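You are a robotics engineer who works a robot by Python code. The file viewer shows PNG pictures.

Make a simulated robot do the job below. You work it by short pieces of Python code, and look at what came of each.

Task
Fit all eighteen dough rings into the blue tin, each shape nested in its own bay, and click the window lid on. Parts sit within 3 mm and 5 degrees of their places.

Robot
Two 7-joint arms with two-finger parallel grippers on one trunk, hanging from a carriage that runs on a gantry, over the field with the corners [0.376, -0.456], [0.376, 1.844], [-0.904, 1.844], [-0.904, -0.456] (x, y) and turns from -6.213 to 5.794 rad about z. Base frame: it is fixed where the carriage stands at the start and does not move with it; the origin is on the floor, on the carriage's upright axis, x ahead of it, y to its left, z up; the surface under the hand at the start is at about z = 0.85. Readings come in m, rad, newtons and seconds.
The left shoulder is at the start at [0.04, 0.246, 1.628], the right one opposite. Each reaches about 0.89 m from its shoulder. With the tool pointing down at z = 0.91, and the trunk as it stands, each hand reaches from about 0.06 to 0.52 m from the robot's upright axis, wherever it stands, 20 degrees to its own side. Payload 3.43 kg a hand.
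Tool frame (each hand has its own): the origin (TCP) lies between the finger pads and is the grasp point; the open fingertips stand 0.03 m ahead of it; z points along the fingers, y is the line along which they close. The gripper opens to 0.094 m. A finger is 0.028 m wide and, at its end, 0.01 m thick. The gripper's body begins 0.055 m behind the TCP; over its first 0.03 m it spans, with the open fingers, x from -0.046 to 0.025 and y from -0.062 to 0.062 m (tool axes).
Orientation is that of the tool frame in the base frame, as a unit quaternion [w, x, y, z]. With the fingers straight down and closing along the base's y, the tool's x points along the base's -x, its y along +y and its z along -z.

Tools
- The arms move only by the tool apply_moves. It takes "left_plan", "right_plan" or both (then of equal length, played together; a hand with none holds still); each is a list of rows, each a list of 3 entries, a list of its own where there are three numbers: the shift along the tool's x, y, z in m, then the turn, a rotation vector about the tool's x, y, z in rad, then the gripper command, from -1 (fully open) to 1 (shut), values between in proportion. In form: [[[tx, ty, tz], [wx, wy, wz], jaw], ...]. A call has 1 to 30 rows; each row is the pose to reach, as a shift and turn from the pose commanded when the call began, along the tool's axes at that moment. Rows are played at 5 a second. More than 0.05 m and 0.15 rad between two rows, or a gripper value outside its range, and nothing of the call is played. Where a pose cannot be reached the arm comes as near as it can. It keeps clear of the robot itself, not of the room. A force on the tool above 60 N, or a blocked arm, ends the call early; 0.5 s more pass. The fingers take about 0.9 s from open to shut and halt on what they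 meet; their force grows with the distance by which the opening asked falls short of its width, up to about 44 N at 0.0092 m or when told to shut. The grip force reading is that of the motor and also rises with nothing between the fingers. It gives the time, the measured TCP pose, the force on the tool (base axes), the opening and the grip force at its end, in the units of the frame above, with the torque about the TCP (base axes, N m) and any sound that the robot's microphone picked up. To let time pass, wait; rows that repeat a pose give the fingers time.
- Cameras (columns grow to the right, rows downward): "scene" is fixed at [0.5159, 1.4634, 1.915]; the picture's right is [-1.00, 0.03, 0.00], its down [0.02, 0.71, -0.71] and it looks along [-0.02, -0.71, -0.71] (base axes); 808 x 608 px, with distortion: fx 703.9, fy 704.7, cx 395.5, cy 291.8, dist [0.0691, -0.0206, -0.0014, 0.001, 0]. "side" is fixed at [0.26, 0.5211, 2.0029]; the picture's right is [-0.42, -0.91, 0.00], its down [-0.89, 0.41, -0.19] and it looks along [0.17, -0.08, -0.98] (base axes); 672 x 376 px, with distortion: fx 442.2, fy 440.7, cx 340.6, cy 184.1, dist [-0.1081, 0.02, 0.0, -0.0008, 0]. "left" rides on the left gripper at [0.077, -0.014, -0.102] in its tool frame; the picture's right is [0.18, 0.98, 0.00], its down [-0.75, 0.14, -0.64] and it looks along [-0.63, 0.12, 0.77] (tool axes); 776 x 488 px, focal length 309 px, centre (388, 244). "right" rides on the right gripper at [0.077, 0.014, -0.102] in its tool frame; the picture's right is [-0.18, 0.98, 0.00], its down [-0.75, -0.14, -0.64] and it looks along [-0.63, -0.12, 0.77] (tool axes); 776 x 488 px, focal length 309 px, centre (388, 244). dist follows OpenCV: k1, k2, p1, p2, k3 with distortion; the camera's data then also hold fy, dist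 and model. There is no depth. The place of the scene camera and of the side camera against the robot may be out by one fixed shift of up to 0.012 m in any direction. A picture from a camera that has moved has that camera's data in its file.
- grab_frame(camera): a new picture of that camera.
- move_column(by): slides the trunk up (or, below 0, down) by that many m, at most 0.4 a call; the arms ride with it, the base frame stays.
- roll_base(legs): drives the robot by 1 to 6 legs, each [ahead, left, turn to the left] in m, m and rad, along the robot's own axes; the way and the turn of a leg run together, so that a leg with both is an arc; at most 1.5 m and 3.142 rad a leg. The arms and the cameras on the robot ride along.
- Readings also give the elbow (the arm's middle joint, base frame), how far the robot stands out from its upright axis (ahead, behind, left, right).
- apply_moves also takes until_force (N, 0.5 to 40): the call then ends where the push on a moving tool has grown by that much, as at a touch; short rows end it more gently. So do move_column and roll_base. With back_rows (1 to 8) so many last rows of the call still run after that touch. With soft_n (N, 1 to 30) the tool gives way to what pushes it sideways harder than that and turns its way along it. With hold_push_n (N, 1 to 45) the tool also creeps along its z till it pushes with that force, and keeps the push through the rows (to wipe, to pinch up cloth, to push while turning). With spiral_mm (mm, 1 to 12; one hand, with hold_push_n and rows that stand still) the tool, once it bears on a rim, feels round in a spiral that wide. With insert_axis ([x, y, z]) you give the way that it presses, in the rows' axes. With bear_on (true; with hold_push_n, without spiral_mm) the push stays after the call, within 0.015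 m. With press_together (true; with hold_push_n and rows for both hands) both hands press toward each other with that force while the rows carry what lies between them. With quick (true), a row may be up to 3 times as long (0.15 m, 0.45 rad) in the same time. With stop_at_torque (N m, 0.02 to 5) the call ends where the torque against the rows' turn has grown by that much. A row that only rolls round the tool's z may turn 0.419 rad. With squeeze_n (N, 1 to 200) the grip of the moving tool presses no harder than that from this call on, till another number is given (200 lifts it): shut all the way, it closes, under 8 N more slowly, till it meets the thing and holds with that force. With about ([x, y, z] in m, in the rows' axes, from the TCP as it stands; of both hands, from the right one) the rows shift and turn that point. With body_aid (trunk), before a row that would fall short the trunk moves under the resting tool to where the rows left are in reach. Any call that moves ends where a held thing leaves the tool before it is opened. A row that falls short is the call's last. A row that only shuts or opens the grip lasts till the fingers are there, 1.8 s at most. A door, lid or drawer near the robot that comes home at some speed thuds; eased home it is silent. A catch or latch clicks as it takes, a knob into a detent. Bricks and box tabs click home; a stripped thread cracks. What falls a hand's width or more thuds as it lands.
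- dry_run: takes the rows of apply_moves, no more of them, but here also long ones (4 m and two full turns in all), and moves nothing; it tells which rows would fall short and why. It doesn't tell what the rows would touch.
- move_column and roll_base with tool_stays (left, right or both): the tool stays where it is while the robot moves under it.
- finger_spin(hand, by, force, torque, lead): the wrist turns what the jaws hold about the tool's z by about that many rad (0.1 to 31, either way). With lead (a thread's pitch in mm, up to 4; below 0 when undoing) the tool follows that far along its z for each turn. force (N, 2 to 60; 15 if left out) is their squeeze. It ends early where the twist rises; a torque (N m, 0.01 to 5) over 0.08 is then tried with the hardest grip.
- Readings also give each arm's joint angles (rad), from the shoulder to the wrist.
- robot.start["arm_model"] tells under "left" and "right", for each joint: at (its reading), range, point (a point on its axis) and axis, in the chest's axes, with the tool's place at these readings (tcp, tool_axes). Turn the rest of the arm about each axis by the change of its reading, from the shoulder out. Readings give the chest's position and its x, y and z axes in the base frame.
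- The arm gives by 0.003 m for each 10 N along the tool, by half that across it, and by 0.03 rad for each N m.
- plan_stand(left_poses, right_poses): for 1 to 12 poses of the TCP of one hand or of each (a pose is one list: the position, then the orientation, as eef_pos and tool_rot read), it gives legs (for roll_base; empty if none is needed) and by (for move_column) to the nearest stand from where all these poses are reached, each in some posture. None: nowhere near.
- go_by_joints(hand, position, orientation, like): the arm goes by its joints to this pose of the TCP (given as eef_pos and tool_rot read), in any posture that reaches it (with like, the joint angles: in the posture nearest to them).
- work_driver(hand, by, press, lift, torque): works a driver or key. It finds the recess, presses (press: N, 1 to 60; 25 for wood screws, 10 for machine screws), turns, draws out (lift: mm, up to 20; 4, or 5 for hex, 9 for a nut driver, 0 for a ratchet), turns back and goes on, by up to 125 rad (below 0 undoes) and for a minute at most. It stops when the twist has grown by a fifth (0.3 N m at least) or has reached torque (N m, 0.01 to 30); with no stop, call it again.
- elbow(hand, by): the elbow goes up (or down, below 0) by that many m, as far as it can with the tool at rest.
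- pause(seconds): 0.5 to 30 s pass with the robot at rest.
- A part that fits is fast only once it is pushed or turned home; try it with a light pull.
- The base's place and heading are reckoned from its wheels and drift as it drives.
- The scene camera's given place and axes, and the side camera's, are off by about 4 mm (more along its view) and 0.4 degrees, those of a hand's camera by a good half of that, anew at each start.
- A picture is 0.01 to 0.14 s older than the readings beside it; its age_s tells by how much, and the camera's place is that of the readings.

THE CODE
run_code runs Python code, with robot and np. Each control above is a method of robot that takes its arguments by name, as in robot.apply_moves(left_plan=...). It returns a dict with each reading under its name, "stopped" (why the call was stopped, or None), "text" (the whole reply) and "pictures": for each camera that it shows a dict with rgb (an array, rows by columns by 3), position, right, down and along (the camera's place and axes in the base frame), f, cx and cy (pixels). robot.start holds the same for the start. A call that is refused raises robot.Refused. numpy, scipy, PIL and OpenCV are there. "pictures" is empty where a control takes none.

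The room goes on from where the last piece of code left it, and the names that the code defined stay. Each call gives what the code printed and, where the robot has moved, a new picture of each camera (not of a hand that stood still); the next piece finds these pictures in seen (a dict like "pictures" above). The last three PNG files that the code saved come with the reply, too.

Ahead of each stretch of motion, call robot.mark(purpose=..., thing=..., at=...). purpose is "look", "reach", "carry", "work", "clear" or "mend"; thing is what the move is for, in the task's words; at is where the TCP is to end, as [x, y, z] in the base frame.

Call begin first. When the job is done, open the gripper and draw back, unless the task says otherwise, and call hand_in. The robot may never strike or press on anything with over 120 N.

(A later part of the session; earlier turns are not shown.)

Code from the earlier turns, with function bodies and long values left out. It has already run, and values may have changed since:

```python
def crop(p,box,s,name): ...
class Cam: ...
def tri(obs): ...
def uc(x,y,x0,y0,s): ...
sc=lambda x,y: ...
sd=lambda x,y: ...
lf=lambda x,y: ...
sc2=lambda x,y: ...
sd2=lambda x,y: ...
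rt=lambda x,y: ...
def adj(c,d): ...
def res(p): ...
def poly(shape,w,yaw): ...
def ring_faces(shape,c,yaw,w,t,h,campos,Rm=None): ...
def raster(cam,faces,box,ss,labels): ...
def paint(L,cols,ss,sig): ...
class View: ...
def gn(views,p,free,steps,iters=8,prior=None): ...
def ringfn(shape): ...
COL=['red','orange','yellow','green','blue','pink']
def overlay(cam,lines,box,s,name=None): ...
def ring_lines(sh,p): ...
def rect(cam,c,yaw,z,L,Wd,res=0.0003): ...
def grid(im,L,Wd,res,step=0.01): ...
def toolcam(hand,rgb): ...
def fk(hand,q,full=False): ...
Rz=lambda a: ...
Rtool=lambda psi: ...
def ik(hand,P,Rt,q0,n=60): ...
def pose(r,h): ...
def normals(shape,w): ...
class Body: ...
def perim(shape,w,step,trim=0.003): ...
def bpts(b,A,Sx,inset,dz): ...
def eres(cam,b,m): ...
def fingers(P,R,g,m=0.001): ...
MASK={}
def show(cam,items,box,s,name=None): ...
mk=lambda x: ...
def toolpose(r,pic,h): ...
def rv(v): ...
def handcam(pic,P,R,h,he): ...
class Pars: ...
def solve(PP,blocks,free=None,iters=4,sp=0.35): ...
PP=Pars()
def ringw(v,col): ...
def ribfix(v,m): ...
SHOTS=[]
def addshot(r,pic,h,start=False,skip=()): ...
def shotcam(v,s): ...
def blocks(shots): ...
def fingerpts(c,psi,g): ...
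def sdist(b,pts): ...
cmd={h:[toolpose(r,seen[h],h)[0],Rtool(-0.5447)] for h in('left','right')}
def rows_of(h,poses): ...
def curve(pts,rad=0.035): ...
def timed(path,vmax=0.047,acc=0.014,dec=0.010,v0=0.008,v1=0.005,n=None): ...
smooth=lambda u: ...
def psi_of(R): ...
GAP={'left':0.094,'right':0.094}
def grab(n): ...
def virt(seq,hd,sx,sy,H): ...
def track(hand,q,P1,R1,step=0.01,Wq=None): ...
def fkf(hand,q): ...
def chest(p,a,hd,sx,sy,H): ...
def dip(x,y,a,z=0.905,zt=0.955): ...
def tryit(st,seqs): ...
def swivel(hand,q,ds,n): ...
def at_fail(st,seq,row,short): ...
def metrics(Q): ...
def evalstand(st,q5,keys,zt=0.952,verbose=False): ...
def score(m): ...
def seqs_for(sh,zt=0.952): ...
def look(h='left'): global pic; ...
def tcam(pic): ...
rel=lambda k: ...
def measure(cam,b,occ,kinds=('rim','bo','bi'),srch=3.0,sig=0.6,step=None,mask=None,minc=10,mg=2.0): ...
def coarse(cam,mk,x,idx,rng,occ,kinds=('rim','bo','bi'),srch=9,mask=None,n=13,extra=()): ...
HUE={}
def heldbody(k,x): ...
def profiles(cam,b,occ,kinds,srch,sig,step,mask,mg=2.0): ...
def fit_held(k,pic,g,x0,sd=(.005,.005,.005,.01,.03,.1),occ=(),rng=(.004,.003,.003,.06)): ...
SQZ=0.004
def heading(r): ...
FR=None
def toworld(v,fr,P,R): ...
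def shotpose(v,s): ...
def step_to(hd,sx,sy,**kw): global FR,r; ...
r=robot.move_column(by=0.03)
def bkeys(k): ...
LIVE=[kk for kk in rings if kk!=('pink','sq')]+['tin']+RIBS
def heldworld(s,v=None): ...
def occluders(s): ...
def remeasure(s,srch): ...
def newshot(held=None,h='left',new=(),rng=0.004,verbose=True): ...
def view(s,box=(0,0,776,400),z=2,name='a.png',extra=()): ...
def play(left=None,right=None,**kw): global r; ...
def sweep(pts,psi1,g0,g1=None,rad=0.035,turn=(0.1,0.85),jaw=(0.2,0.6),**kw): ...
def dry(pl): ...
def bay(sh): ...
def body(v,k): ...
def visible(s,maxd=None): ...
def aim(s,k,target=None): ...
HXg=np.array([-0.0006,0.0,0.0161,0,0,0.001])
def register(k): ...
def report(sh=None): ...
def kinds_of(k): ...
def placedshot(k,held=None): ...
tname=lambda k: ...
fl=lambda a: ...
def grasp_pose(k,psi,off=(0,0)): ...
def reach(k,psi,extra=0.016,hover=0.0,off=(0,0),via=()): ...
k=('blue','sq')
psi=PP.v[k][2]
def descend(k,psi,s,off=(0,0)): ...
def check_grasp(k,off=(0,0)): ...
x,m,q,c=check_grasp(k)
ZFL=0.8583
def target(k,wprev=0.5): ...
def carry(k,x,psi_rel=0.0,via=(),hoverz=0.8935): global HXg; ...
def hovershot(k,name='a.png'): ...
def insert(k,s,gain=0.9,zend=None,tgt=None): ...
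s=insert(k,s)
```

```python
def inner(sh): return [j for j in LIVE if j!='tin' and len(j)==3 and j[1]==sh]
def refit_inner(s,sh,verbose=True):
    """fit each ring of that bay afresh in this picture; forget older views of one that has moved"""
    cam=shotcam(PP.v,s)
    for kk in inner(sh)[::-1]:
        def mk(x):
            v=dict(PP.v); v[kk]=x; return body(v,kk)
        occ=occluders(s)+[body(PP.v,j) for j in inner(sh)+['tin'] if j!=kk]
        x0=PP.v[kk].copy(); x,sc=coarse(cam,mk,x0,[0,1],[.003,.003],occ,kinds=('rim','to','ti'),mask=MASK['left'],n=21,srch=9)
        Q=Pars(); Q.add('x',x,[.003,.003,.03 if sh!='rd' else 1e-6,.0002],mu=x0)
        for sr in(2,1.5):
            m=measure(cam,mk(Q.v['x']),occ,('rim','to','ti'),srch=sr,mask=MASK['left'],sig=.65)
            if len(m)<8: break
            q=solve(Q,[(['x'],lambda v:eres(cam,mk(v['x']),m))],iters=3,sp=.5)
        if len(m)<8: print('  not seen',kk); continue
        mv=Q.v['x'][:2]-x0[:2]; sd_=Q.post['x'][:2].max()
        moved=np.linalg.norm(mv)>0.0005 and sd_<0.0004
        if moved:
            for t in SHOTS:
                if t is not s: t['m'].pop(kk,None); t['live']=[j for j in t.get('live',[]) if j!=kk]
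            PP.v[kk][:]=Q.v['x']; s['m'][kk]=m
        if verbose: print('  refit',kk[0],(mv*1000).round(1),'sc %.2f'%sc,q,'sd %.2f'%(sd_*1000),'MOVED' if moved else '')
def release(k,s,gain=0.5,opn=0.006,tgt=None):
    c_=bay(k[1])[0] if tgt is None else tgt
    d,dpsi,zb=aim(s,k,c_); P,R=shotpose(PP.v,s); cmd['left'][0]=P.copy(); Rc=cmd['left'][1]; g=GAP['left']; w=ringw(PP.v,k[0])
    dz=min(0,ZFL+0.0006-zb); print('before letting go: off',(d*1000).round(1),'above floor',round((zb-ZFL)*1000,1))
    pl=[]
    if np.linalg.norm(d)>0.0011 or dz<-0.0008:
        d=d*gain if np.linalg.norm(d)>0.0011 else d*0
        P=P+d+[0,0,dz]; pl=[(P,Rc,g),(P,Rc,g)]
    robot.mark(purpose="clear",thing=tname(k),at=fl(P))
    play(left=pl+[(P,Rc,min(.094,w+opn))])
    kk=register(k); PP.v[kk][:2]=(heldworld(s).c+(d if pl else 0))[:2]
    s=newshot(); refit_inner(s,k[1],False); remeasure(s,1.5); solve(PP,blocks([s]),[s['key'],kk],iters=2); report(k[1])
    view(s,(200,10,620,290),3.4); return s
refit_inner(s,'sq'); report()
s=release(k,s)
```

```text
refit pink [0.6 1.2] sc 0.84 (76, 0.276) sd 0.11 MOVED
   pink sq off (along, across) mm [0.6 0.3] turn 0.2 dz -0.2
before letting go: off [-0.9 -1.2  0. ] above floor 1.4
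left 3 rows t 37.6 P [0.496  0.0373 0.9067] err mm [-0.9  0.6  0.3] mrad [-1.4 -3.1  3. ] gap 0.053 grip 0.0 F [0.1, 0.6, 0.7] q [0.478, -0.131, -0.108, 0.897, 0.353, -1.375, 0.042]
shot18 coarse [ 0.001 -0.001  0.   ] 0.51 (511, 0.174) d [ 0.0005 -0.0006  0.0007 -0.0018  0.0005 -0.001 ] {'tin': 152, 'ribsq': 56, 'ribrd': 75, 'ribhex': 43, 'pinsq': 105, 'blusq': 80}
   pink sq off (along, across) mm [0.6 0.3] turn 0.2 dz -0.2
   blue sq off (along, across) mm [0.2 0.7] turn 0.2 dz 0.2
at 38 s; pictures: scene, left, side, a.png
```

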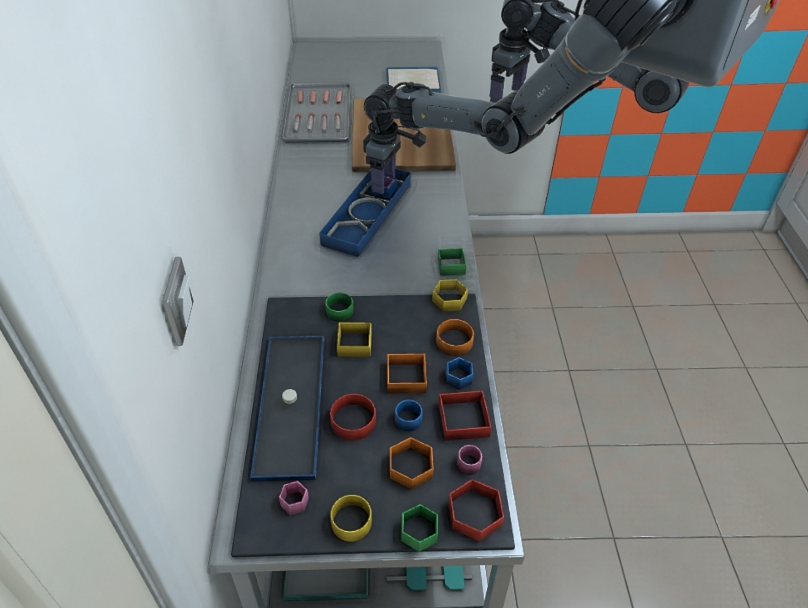

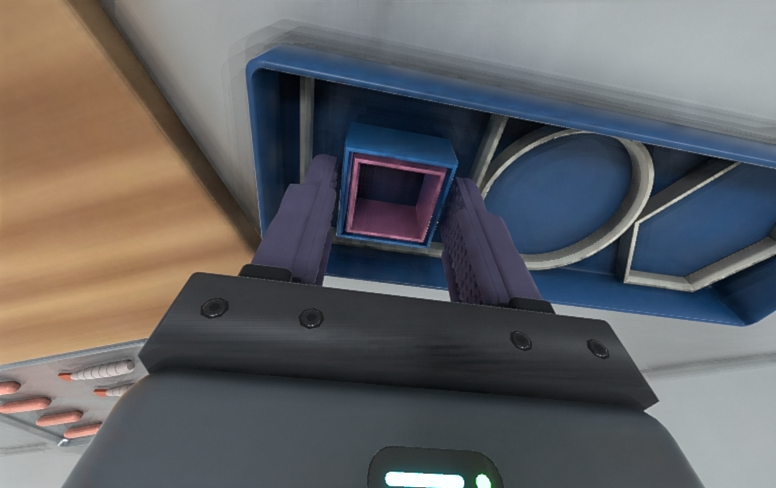

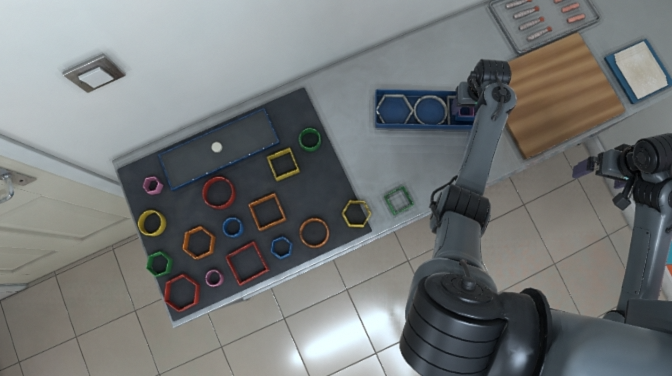

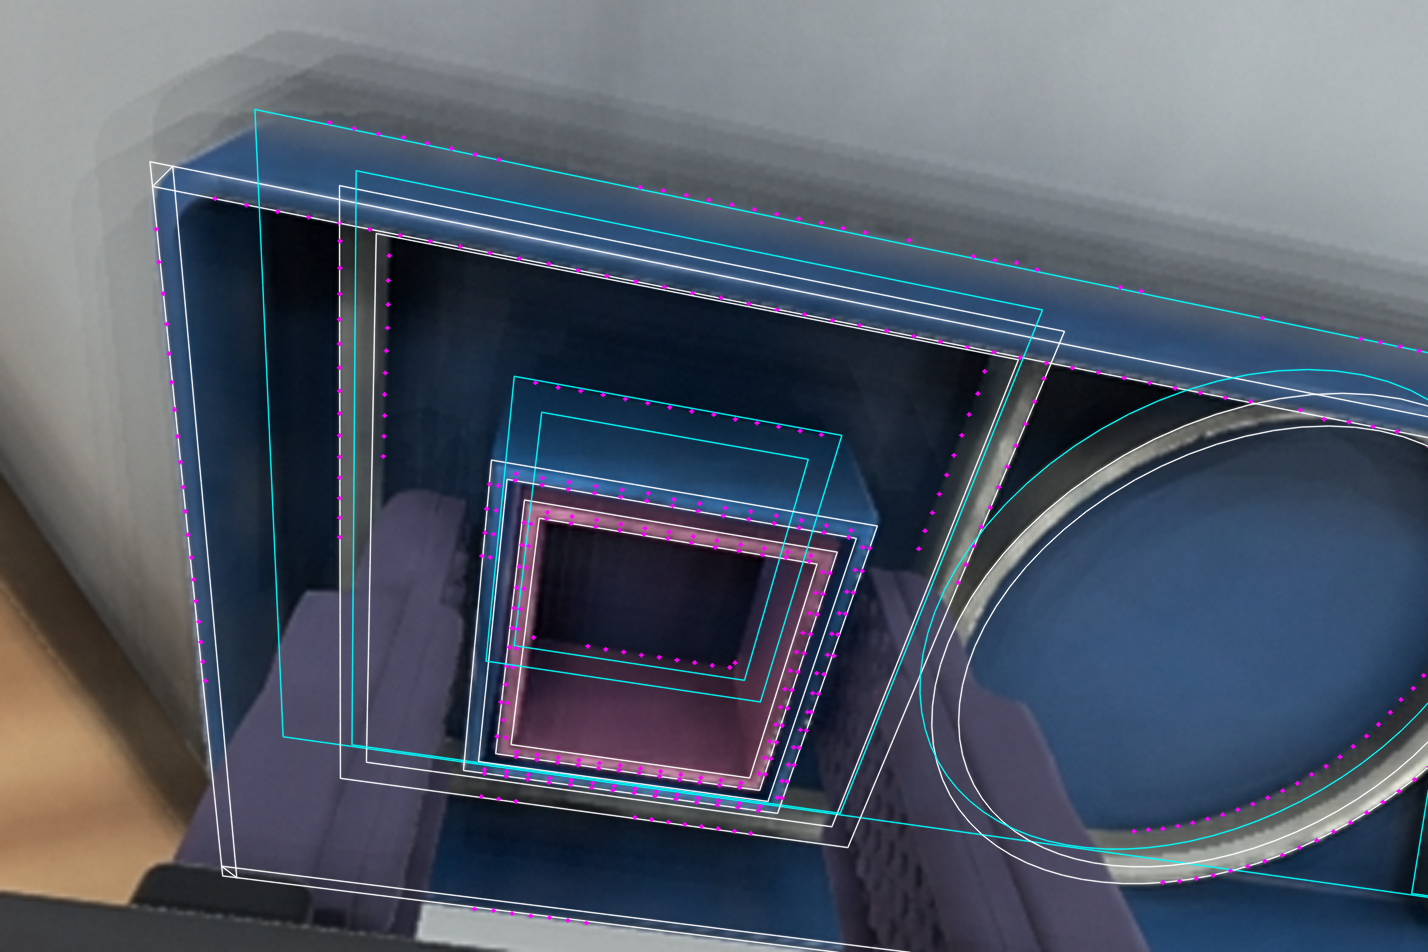

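```python
cmd['left'][0]=cmd['left'][0]+np.array([-0.00034,-0.0002,0.0003]); KV=0.0004**2
def kf(s,sd):
    global KV
    z=shotpose(PP.v,s)[0]-cmd['left'][0]; K=KV/(KV+sd**2); cmd['left'][0]=cmd['left'][0]+K*z; KV*=1-K
    print('  stop error mm',(z*1000).round(1),'gain %.2f'%K)
def timed(path,vmax=0.047,acc=0.014,dec=0.010,v0=0.008,v1=0.005,n=None,soft=None):
    s=np.r_[0,np.cumsum(np.linalg.norm(np.diff(path,axis=0),axis=1))]; L=s[-1]
    ss=np.linspace(0,L,1200); v=np.minimum(vmax,np.minimum(np.sqrt(v0**2+2*acc*ss),np.sqrt(v1**2+2*dec*(L-ss))))
    if soft: v=np.minimum(v,0.004+soft*(L-ss))
    t=np.r_[0,np.cumsum(np.diff(ss)/((v[1:]+v[:-1])/2))]; n=max(n or 0,int(np.ceil(t[-1])))
    si=np.interp(np.arange(1,n+1)/n*t[-1],t,ss)
    return np.stack([np.interp(si,s,path[:,i]) for i in range(3)],1)
def carry(k,x,psi_rel=0.0,via=(),hoverz=0.8945,shift=(0,0)):
    global HXg,KV
    HXg=np.array([x[0],0,x[2],0,0,{'sq':0,'rd':0,'hex':np.pi/2}[k[1]]]); g=ringw(PP.v,k[0])-SQZ
    c_,psi=bay(k[1]); psi+=psi_rel; P,R=cmd['left']
    H_=np.r_[target(k)-(Rtool(psi)@[x[0],0,0])[:2],hoverz+0.030+x[2]]; zt=0.916+0.030+x[2]
    pl=[(P,R,g)]+sweep([[P[0],P[1],zt]]+[[v[0],v[1],zt] for v in via]+[[H_[0],H_[1],zt],H_],psi,g,rad=[0.022]+[0.06]*len(via)+[0.012],turn=(0.05,0.8),soft=0.45); dry(pl)
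    robot.mark(purpose="carry",thing=tname(k),at=fl(H_-[0,0,hoverz-ZFL]))
    if k in LIVE: LIVE.remove(k)
    play(left=pl); KV+=0.00025**2
    s=hovershot(k); kf(s,0.0011); return s
def insert(k,s,zend=None,tgt=None):
    global KV
    d,dpsi,zb=aim(s,k,target(k) if tgt is None else tgt); P,R=shotpose(PP.v,s); g=GAP['left']
    R2=Rz(dpsi if abs(dpsi)>0.008 else 0)@cmd['left'][1]; Pc=cmd['left'][0]; T=P+d
    zend=ZFL+0.0005 if zend is None else zend; top=0.8885; zc=zb+Pc[2]-P[2]; far=np.linalg.norm((T-Pc)[:2])>0.002
    zs=[zc-0.0005,zc-0.0015] if far else [zc-0.002]; n0=len(zs)
    while zs[-1]>top-0.001 and k[0]!='pink': zs.append(zs[-1]-0.0025)
    n=int(np.ceil((zs[-1]-zend-0.002)/0.005)); zs+=list(np.linspace(zs[-1],zend+0.002,n+1)[1:])+[zend]
    pl=[(np.r_[(Pc+(T-Pc)*min(1,(i+1)/n0))[:2],P[2]+z-zb],R2,g) for i,z in enumerate(zs)]
    robot.mark(purpose="carry",thing=tname(k),at=fl(pl[-1][0]))
    play(left=pl,until_force=4)
    if r['stopped']: KV=0.001**2
    s=hovershot(k); kf(s,0.0006); refit_inner(s,k[1]); return s
def release(k,s,opn=0.006,lim=0.0015):
    d,dpsi,zb=aim(s,k); P,R=shotpose(PP.v,s); Pc,Rc=cmd['left']; g=GAP['left']; w=ringw(PP.v,k[0])
    print('before letting go: off',(d*1000).round(1),'above floor',round((zb-ZFL)*1000,1))
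    if zb-ZFL>0.003 or np.linalg.norm(d)>0.0035: raise RuntimeError('not seated')
    pl=[]; trim=np.linalg.norm(d)>lim
    if trim:
        Pc=Pc+0.6*(P+d+[0,0,ZFL+0.0005-zb]-Pc)+0.15*d; pl=[(Pc,Rc,g),(Pc,Rc,g)]
    robot.mark(purpose="clear",thing=tname(k),at=fl(Pc))
    play(left=pl+[(Pc,Rc,min(.094,w+opn))])
    kk=register(k); PP.v[kk][:2]=(heldworld(s).c+(d if trim else 0))[:2]
    s=newshot(verbose=False); refit_inner(s,k[1],False); remeasure(s,1.5); solve(PP,blocks([s]),[s['key'],kk],iters=2); report(k[1])
    if trim: kf(s,0.0006)
    view(s,(200,10,620,290),3.4); return s
def good(x,q): return q[0]>0.5 and q[1]>60 and abs(x[0])<0.005 and abs(x[1])<0.005 and 0.012<x[2]<0.020
k=('green','sq'); psi=PP.v[k][2]
s=reach(k,psi)
x,m,q,c=check_grasp(k)
if good(x,q): s=carry(k,x)
else: show(c,[(heldbody(k,x),m)],(230,60,560,300),4,'a.png')
```

```text
left 12 rows t 40.5 P [0.35   0.3096 0.8969] err mm [-0.3  0.4  1. ] mrad [-2.3 -0.3 -0.8] gap 0.071 grip 0.0 F [-0.3, 0.2, -0.2] q [-0.38, -0.096, 0.052, 1.864, 0.639, -1.456, 0.0]
shot19 coarse [0.0005 0.     0.    ] 0.57 (186, 0.232) d [ 0.0008  0.0001 -0.0002  0.0004 -0.0002  0.0005] {'orasq': 14, 'gresq': 33, 'orard': 58, 'yelhex': 64, 'tin': 17}
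vision err mm [0.5 0.5 0.7] ring samples 33 ring res 0.31
between fingers [-0.0002 -0.0006  0.0183  0.0042 -0.0087  0.001 ] (0.39, 141, 0.201) expected [-0.0003 -0.0004  0.017 ]
at 40 s; pictures: scene, left, side, a.png
```

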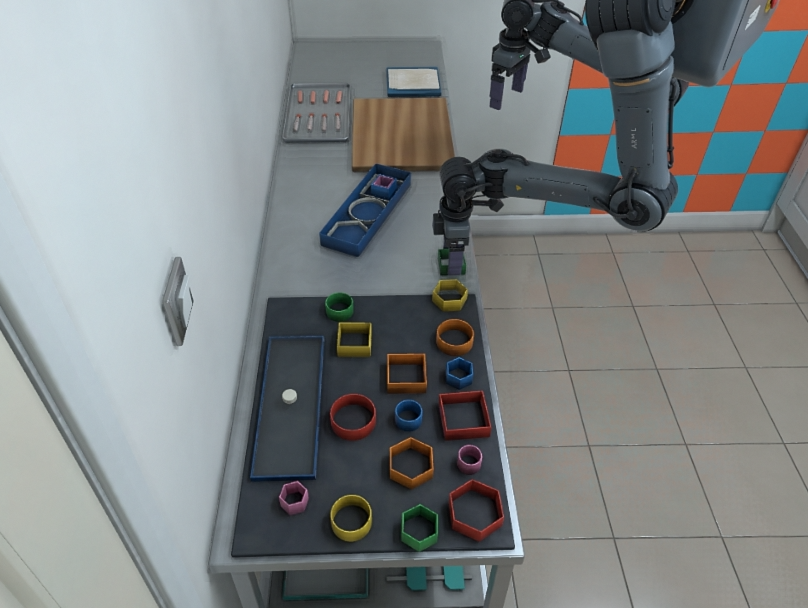

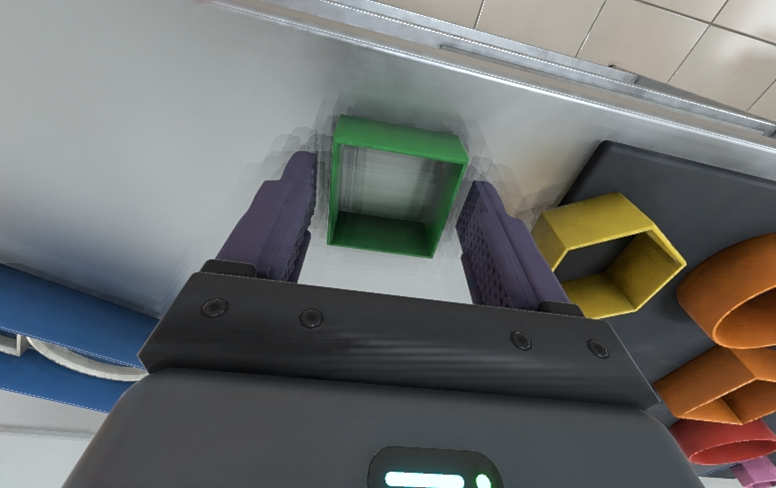

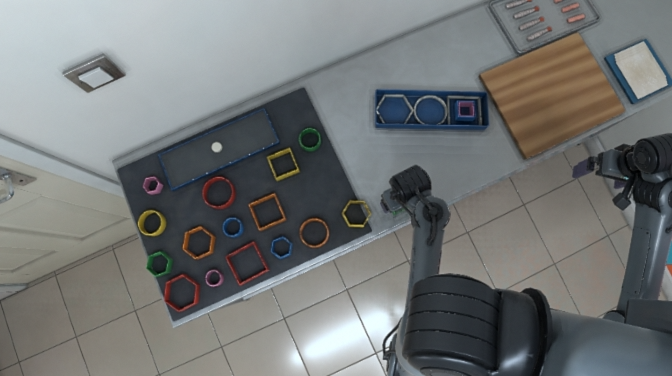

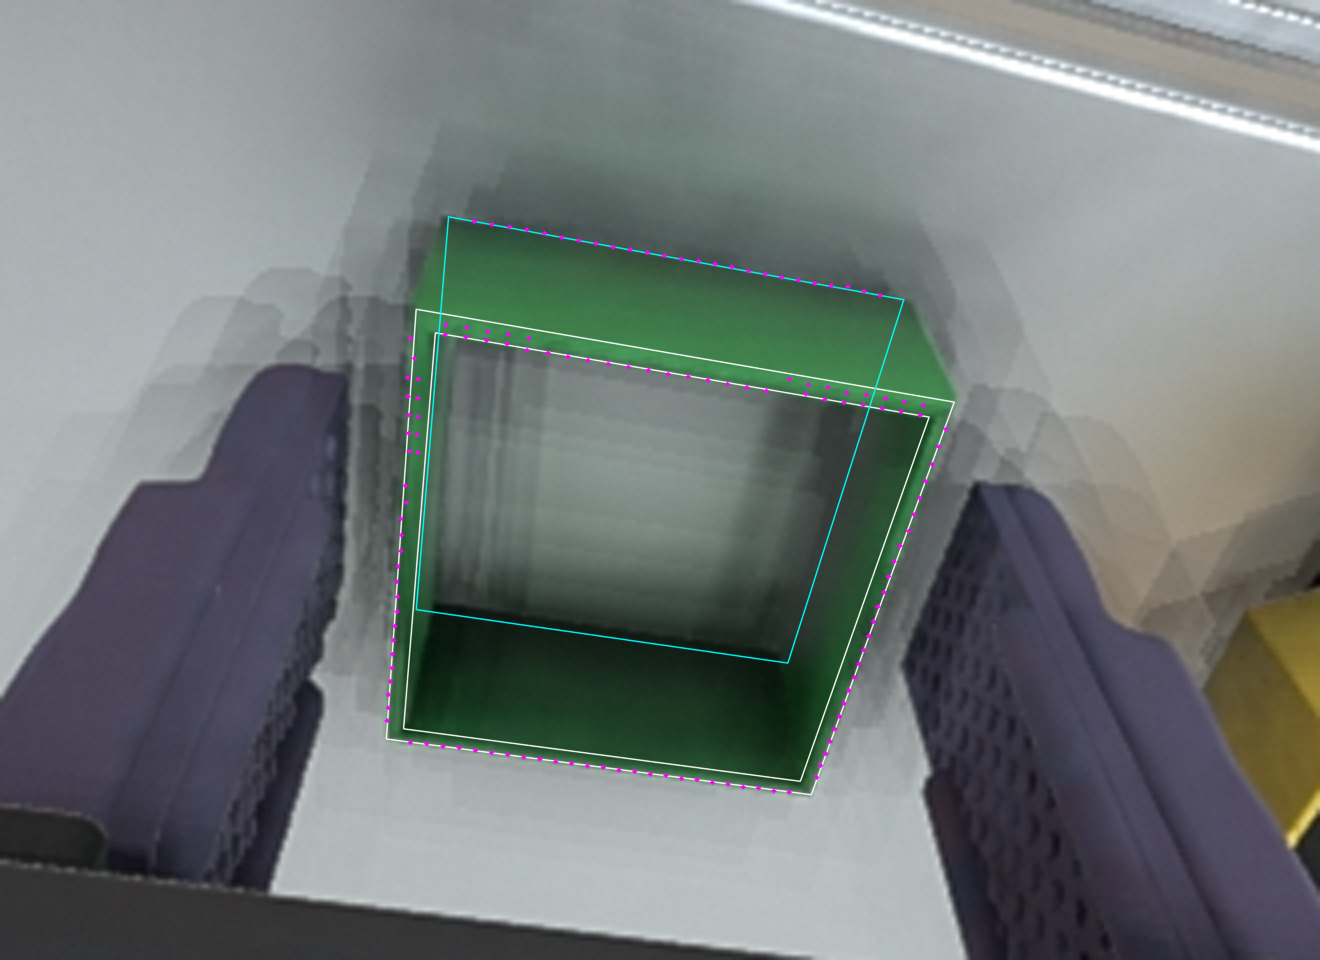

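```python
def good(x,q): return q[0]>0.35 and q[1]>60 and q[2]<0.3 and abs(x[0])<0.005 and abs(x[1])<0.005 and 0.012<x[2]<0.020
x[0]=0.0002; x[2]=0.0175
s=carry(k,x)
```

```text
left 15 rows t 44.4 P [0.4952 0.036  0.9415] err mm [-0.4 -0.6 -0.5] mrad [ 1.6 -0.4  1.4] gap 0.055 grip 18.1 F [0.3, -0.3, -0.2] q [0.454, -0.108, -0.162, 1.033, 0.374, -1.496, 0.052]
in hand [-0.0003 -0.0001  0.0179 -0.0061 -0.0056 -0.0003] (0.41, 120, 0.146) was [0.0002 0.0175]
shot20 coarse [ 0.0005 -0.0005 -0.001 ] 0.48 (547, 0.22) d [ 0.0001 -0.0003 -0.0003 -0.0005  0.0014 -0.0003] {'tin': 211, 'ribsq': 77, 'ribrd': 81, 'ribhex': 73, 'pinsq': 39, 'blusq': 66}
   pink sq off (along, across) mm [0.7 0.3] turn 0.2 dz -0.3
   blue sq off (along, across) mm [0.3 0.7] turn 0.2 dz 0.2
vision err [-0.3 -0.9 -0.8] aim mm [0.4 0.8 0. ] deg -0.07 bottom 0.8938
  stop error mm [-0.3 -0.8 -0.7] gain 0.16
at 44 s; pictures: scene, left, side, a.png
```

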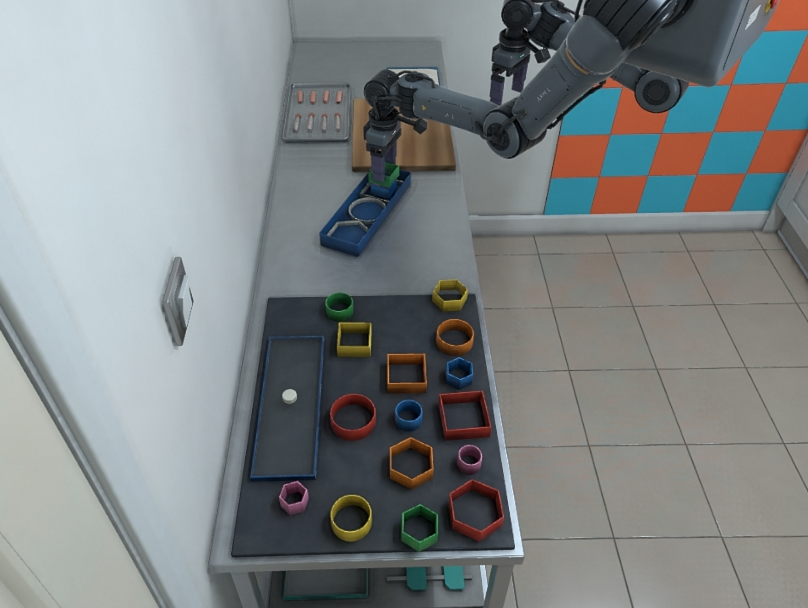

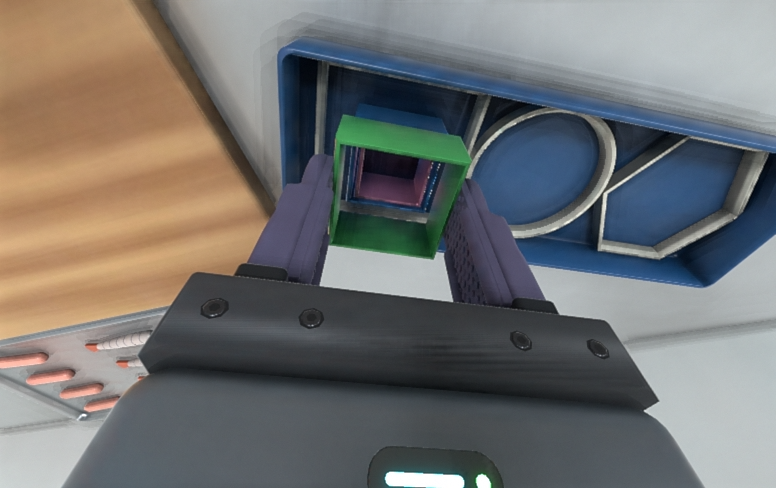

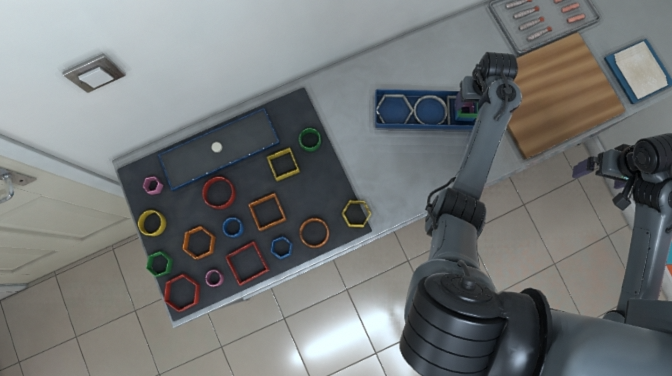

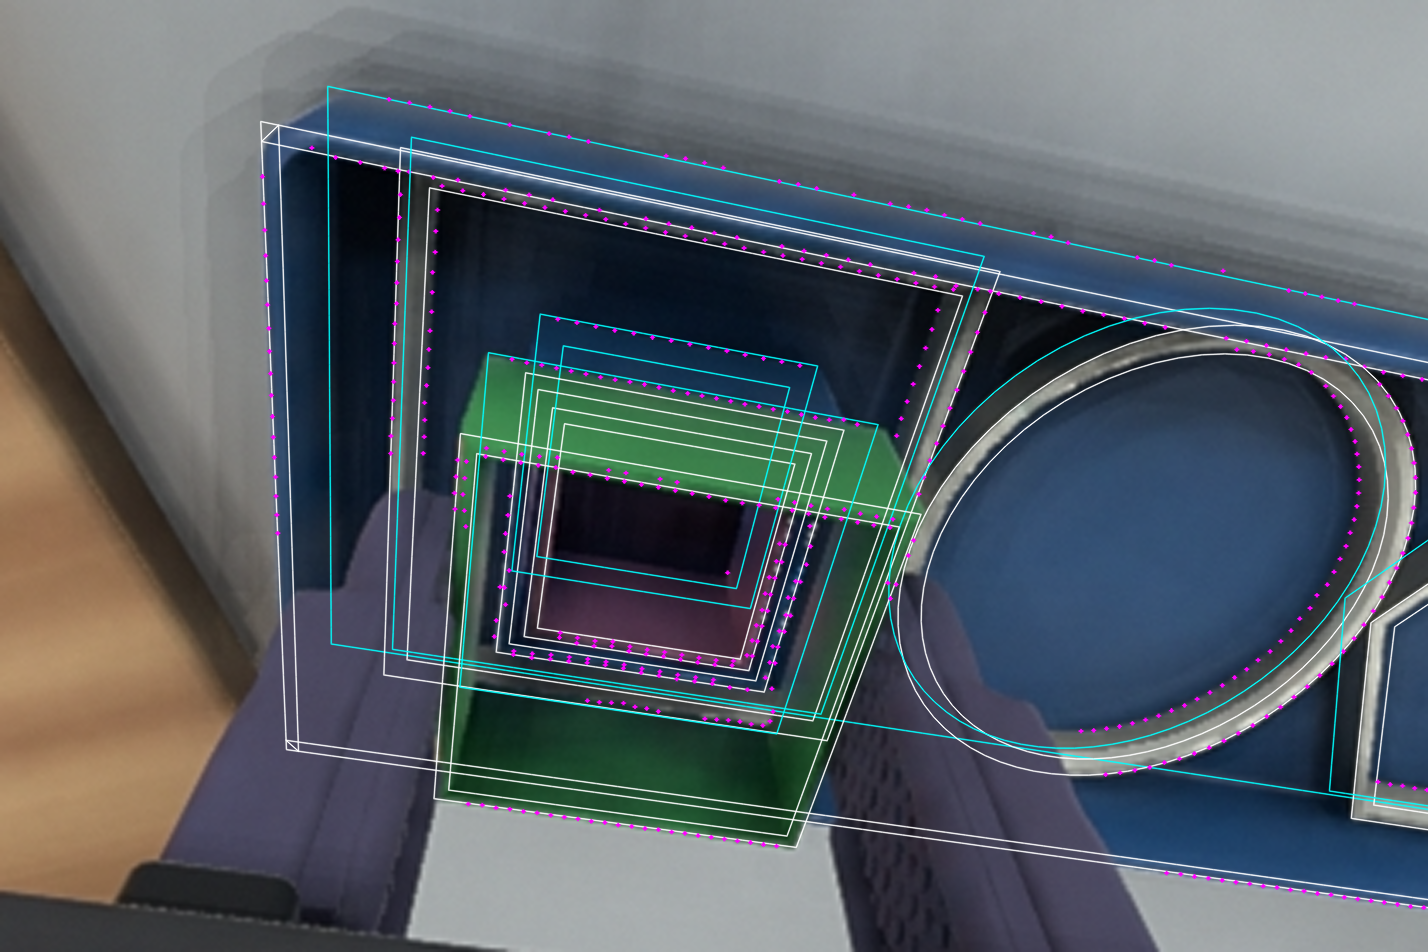

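```python
def place(k,s,opn=0.006,**kw):
    global HXg
    s=insert(k,s,**kw)
    if r['stopped']: print('stopped on the way down; not letting go'); return s
    x2=s['x2']
    if abs(x2[0]-HXg[0])<0.0015 and abs(x2[2]-HXg[2])<0.0015:
        HXg=HXg.copy(); HXg[[0,2]]=(HXg[[0,2]]+x2[[0,2]])/2; s['held']=(k,HXg)
    else: print('ring has shifted in the hand; not letting go'); return s
    return release(k,s,opn)
s=place(k,s)
```

```text
left 10 rows t 46.9 P [0.4948 0.0369 0.9065] err mm [-0.9  0.3  0.2] mrad [1.4 0.7 2.1] gap 0.055 grip 18.0 F [0.5, 0.6, -0.1] q [0.478, -0.129, -0.113, 0.897, 0.337, -1.379, 0.061]
in hand [ 0.0001  0.0001  0.0169 -0.0008 -0.0056 -0.0042] (0.57, 143, 0.112) was [0.0002 0.0175]
shot21 coarse [0.0005 0.     0.    ] 0.65 (480, 0.134) d [ 0.0004 -0.0002  0.0002 -0.0006  0.0003 -0.0008] {'tin': 140, 'ribsq': 41, 'ribrd': 71, 'ribhex': 45, 'pinsq': 99, 'blusq': 84}
   pink sq off (along, across) mm [0.7 0.2] turn 0.2 dz -0.4
   blue sq off (along, across) mm [0.3 0.7] turn 0.2 dz 0.2
vision err [-0.5  0.1  0.5] aim mm [ 0.5 -0.1  0. ] deg -0.08 bottom 0.8593
  stop error mm [-0.5  0.1  0.5] gain 0.34
  refit blue [ 0. -0.] sc 0.80 (84, 0.263) sd 0.11 
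  refit pink [ 0.1 -0. ] sc 0.89 (93, 0.224) sd 0.09 
before letting go: off [ 0.7 -0.4  0. ] above floor 1.3
left 1 rows t 47.6 P [0.4949 0.0368 0.9066] err mm [-0.7  0.2  0.2] mrad [1.2 0.6 2.1] gap 0.061 grip 0.2 F [-0.1, 0.2, 0.6] q [0.478, -0.129, -0.113, 0.897, 0.337, -1.379, 0.061]
   pink sq off (along, across) mm [0.7 0.2] turn 0.2 dz -0.4
   blue sq off (along, across) mm [0.3 0.7] turn 0.2 dz 0.2
   green sq off (along, across) mm [-0.1  1. ] turn -0.1 dz 0.2
at 48 s; pictures: scene, left, side, a.png
```

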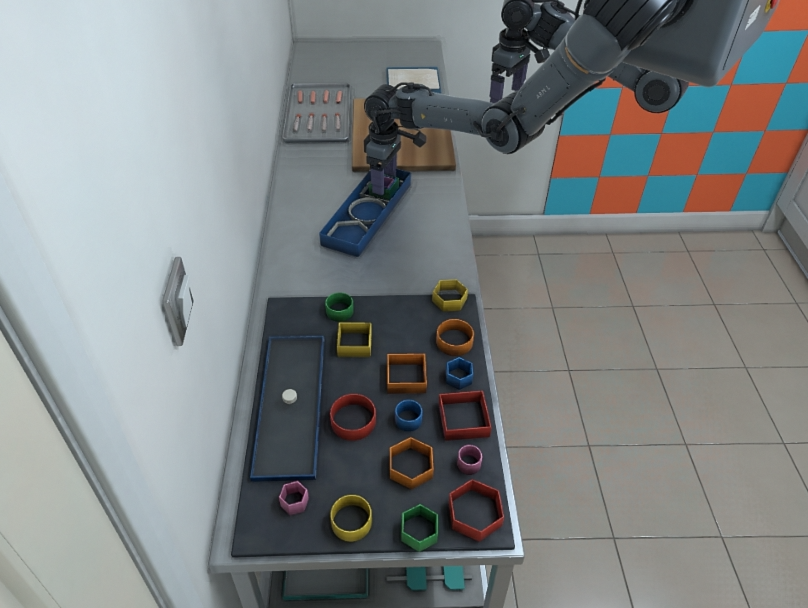

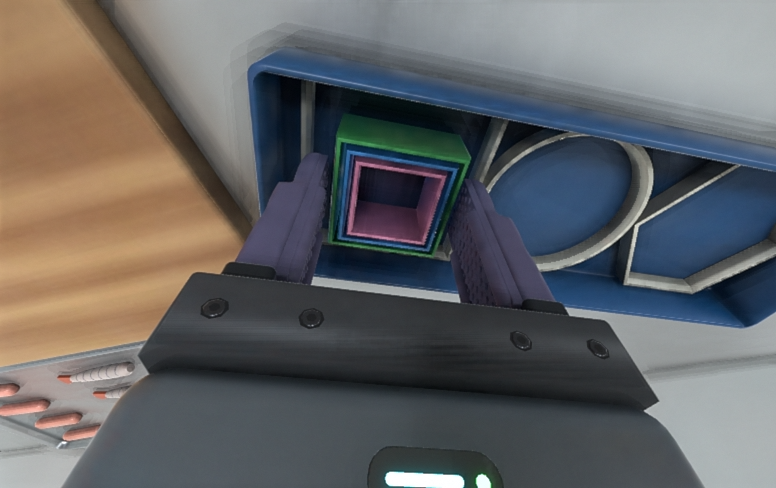

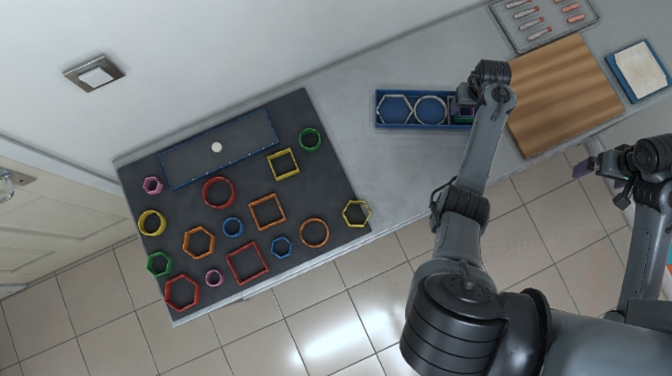

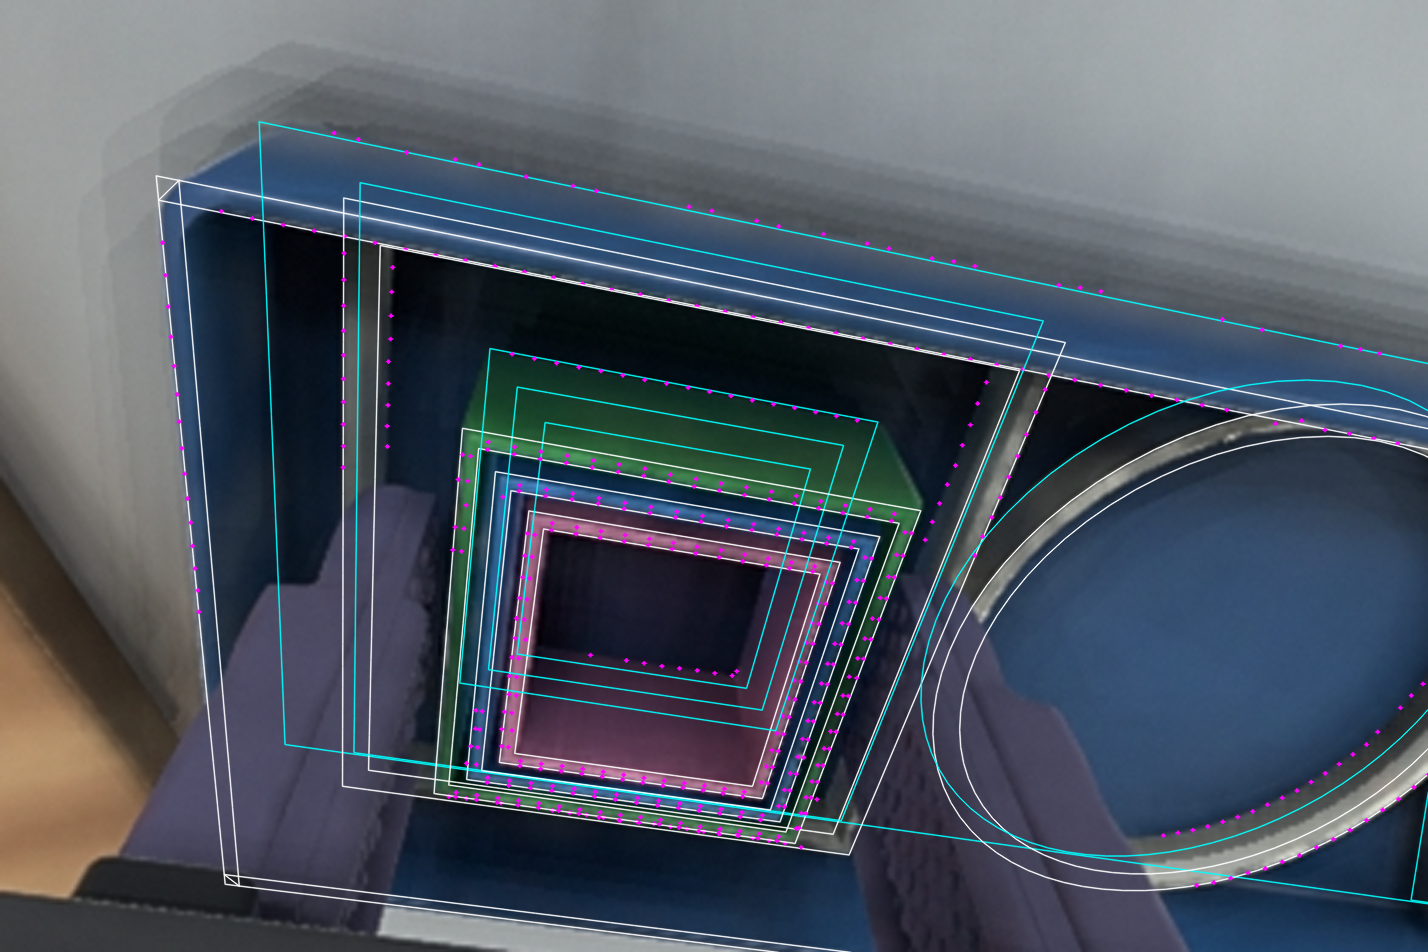

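```python
def scene_check(verbose=True):
    t=dict(SHOTS[0]); c=shotcam(PP.v,t); c.rgb=grab('scene')['pictures']['scene']['rgb']; bad=[]
    for kk in LIVE:
        if kk!='tin' and len(kk)==2 and kk[0] in HUE:
            b=body(PP.v,kk); m=measure(c,b,[],('rim',),srch=1.5,sig=.7); n0=len(perim(b.shape,b.w,max(.003,2.5*np.linalg.norm(c.pos-b.c)/c.f),max(.003,2*np.linalg.norm(c.pos-b.c)/c.f))[0])
            e=np.median(np.abs(eres(c,b,m))/m[:,8]) if len(m) else 9
            if len(m)<0.5*n0 or e>0.4: bad.append((kk,len(m),n0,round(float(e),2)))
    if verbose: print('scene check, doubtful:',bad)
    return [b[0] for b in bad]
def cycle(k,psi,psi_rel=0.0,extra=0.016,off=(0,0),opn=0.006,via=(),stop_at_hover=False):
    global s,x
    if k in scene_check(): print('target not where expected'); return
    s=reach(k,psi,extra=extra,off=off,via=via)
    if r['stopped'] or r['short']: return
    x,m,q,c=check_grasp(k)
    if not good(x,q) and not(abs(off[0])>0.003 and q[1]>60 and abs(x[0]-off[0])<0.004):
        show(c,[(heldbody(k,x),m)],(200,40,600,320),3.5,'a.png'); print('grasp check failed'); return
    s=carry(k,x,psi_rel,via=via[::-1])
    d,dpsi,zb=aim(s,k,target(k)); x2=s['x2']
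    if r['stopped'] or r['short'] or r['left_grip_force']<8 or abs(x2[0]-HXg[0])>0.0015 or abs(x2[2]-HXg[2])>0.002 or np.linalg.norm(d)>0.003 or abs(x2[4])>0.03 or stop_at_hover:
        print('waiting at the hover'); return
    s=place(k,s,opn)
k=('yellow','sq'); cycle(k,PP.v[k][2])
```

```text
scene check, doubtful: [(('pink', 'hex'), 21, 24, 0.48)]
left 16 rows t 51.2 P [0.5629 0.543  0.9056] err mm [0.4 0.1 0.1] mrad [ 1.7  3.6 -3.1] gap 0.0793 grip 0.2 F [0.5, -0.8, -0.4] q [0.105, 0.117, 0.899, 1.354, 0.237, -1.513, -0.501]
shot23 coarse [ 0.0005 -0.0005 -0.001 ] 0.73 (314, 0.117) d [ 0.0003 -0.0003 -0.001   0.0005  0.0004 -0.0005] {'orasq': 42, 'yelsq': 148, 'redrd': 99, 'grerd': 25}
vision err mm [ 0.7 -0.2 -0.9] ring samples 148 ring res 0.1
between fingers [ 0.0007  0.      0.0151  0.002  -0.0082  0.0016] (0.8, 328, 0.177) expected [ 0.0003 -0.0002  0.0161]
left 18 rows t 55.5 P [0.4954 0.0358 0.9403] err mm [-0.6 -0.5  0.7] mrad [-2.1 -3.3  2.3] gap 0.0631 grip 16.6 F [-0.4, 0.0, 0.4] q [0.454, -0.115, -0.157, 1.026, 0.403, -1.484, 0.023]
in hand [ 0.0007  0.0002  0.0164 -0.0026 -0.0036  0.0052] (0.65, 207, 0.213) was [0.0007 0.0151]
shot24 coarse [ 0.     -0.0005  0.    ] 0.53 (628, 0.217) d [ 0.0003 -0.0001 -0.0002 -0.0007  0.0016  0.0001] {'tin': 187, 'ribsq': 90, 'ribrd': 75, 'ribhex': 71, 'pinsq': 66, 'blusq': 57, 'gresq': 82}
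   pink sq off (along, across) mm [0.7 0.2] turn 0.2 dz -0.4
   blue sq off (along, across) mm [0.4 0.6] turn 0.2 dz 0.1
   green sq off (along, across) mm [0.1 0.9] turn -0.1 dz 0.1
vision err [-0.3 -0.5  0.5] aim mm [0.3 0.6 0. ] deg -0.14 bottom 0.895
  stop error mm [-0.3 -0.5  0.5] gain 0.13
left 10 rows t 57.9 P [0.4965 0.0377 0.9049] err mm [0.6 1.3 0.9] mrad [-2.  -3.   2.4] gap 0.0631 grip 16.4 F [0.2, -0.2, -0.2] q [0.48, -0.134, -0.101, 0.885, 0.36, -1.361, 0.033]
in hand [ 0.0009  0.0001  0.0157  0.0005 -0.0081  0.0041] (0.6, 174, 0.121) was [0.0007 0.0151]
shot25 coarse [-0.0005 -0.001   0.    ] 0.67 (600, 0.141) d [-0.0003 -0.0007 -0.0002 -0.0022  0.0012 -0.0005] {'tin': 146, 'ribsq': 32, 'ribrd': 68, 'ribhex': 41, 'pinsq': 106, 'blusq': 98, 'gresq': 109}
   pink sq off (along, across) mm [0.7 0.2] turn 0.2 dz -0.4
   blue sq off (along, across) mm [0.4 0.6] turn 0.2 dz 0.1
   green sq off (along, across) mm [0.1 0.9] turn -0.1 dz 0.0
vision err [0.3 0.6 0.7] aim mm [-0.3 -0.5  0. ] deg -0.11 bottom 0.8595
  stop error mm [0.3 0.5 0.7] gain 0.31
  refit green [ 0.  -0.1] sc 0.85 (109, 0.305) sd 0.08 
  refit blue [ 0.1 -0. ] sc 0.75 (103, 0.25) sd 0.09 
  refit pink [ 0.1 -0.1] sc 0.90 (96, 0.234) sd 0.09 
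before letting go: off [ 0.2 -0.8  0. ] above floor 0.9
left 1 rows t 58.6 P [0.4964 0.0377 0.9048] err mm [0.3 1.1 0.7] mrad [-2.  -2.9  2.3] gap 0.0693 grip 0.1 F [0.3, -0.3, -1.1] q [0.48, -0.134, -0.101, 0.885, 0.36, -1.361, 0.033]
   pink sq off (along, across) mm [0.7 0.2] turn 0.2 dz -0.4
   blue sq off (along, across) mm [0.4 0.6] turn 0.2 dz 0.1
   green sq off (along, across) mm [0.1 0.9] turn -0.1 dz 0.0
   yellow sq off (along, across) mm [0.8 0.7] turn 0.3 dz -0.1
at 59 s; pictures: scene, left, side, a.png
```

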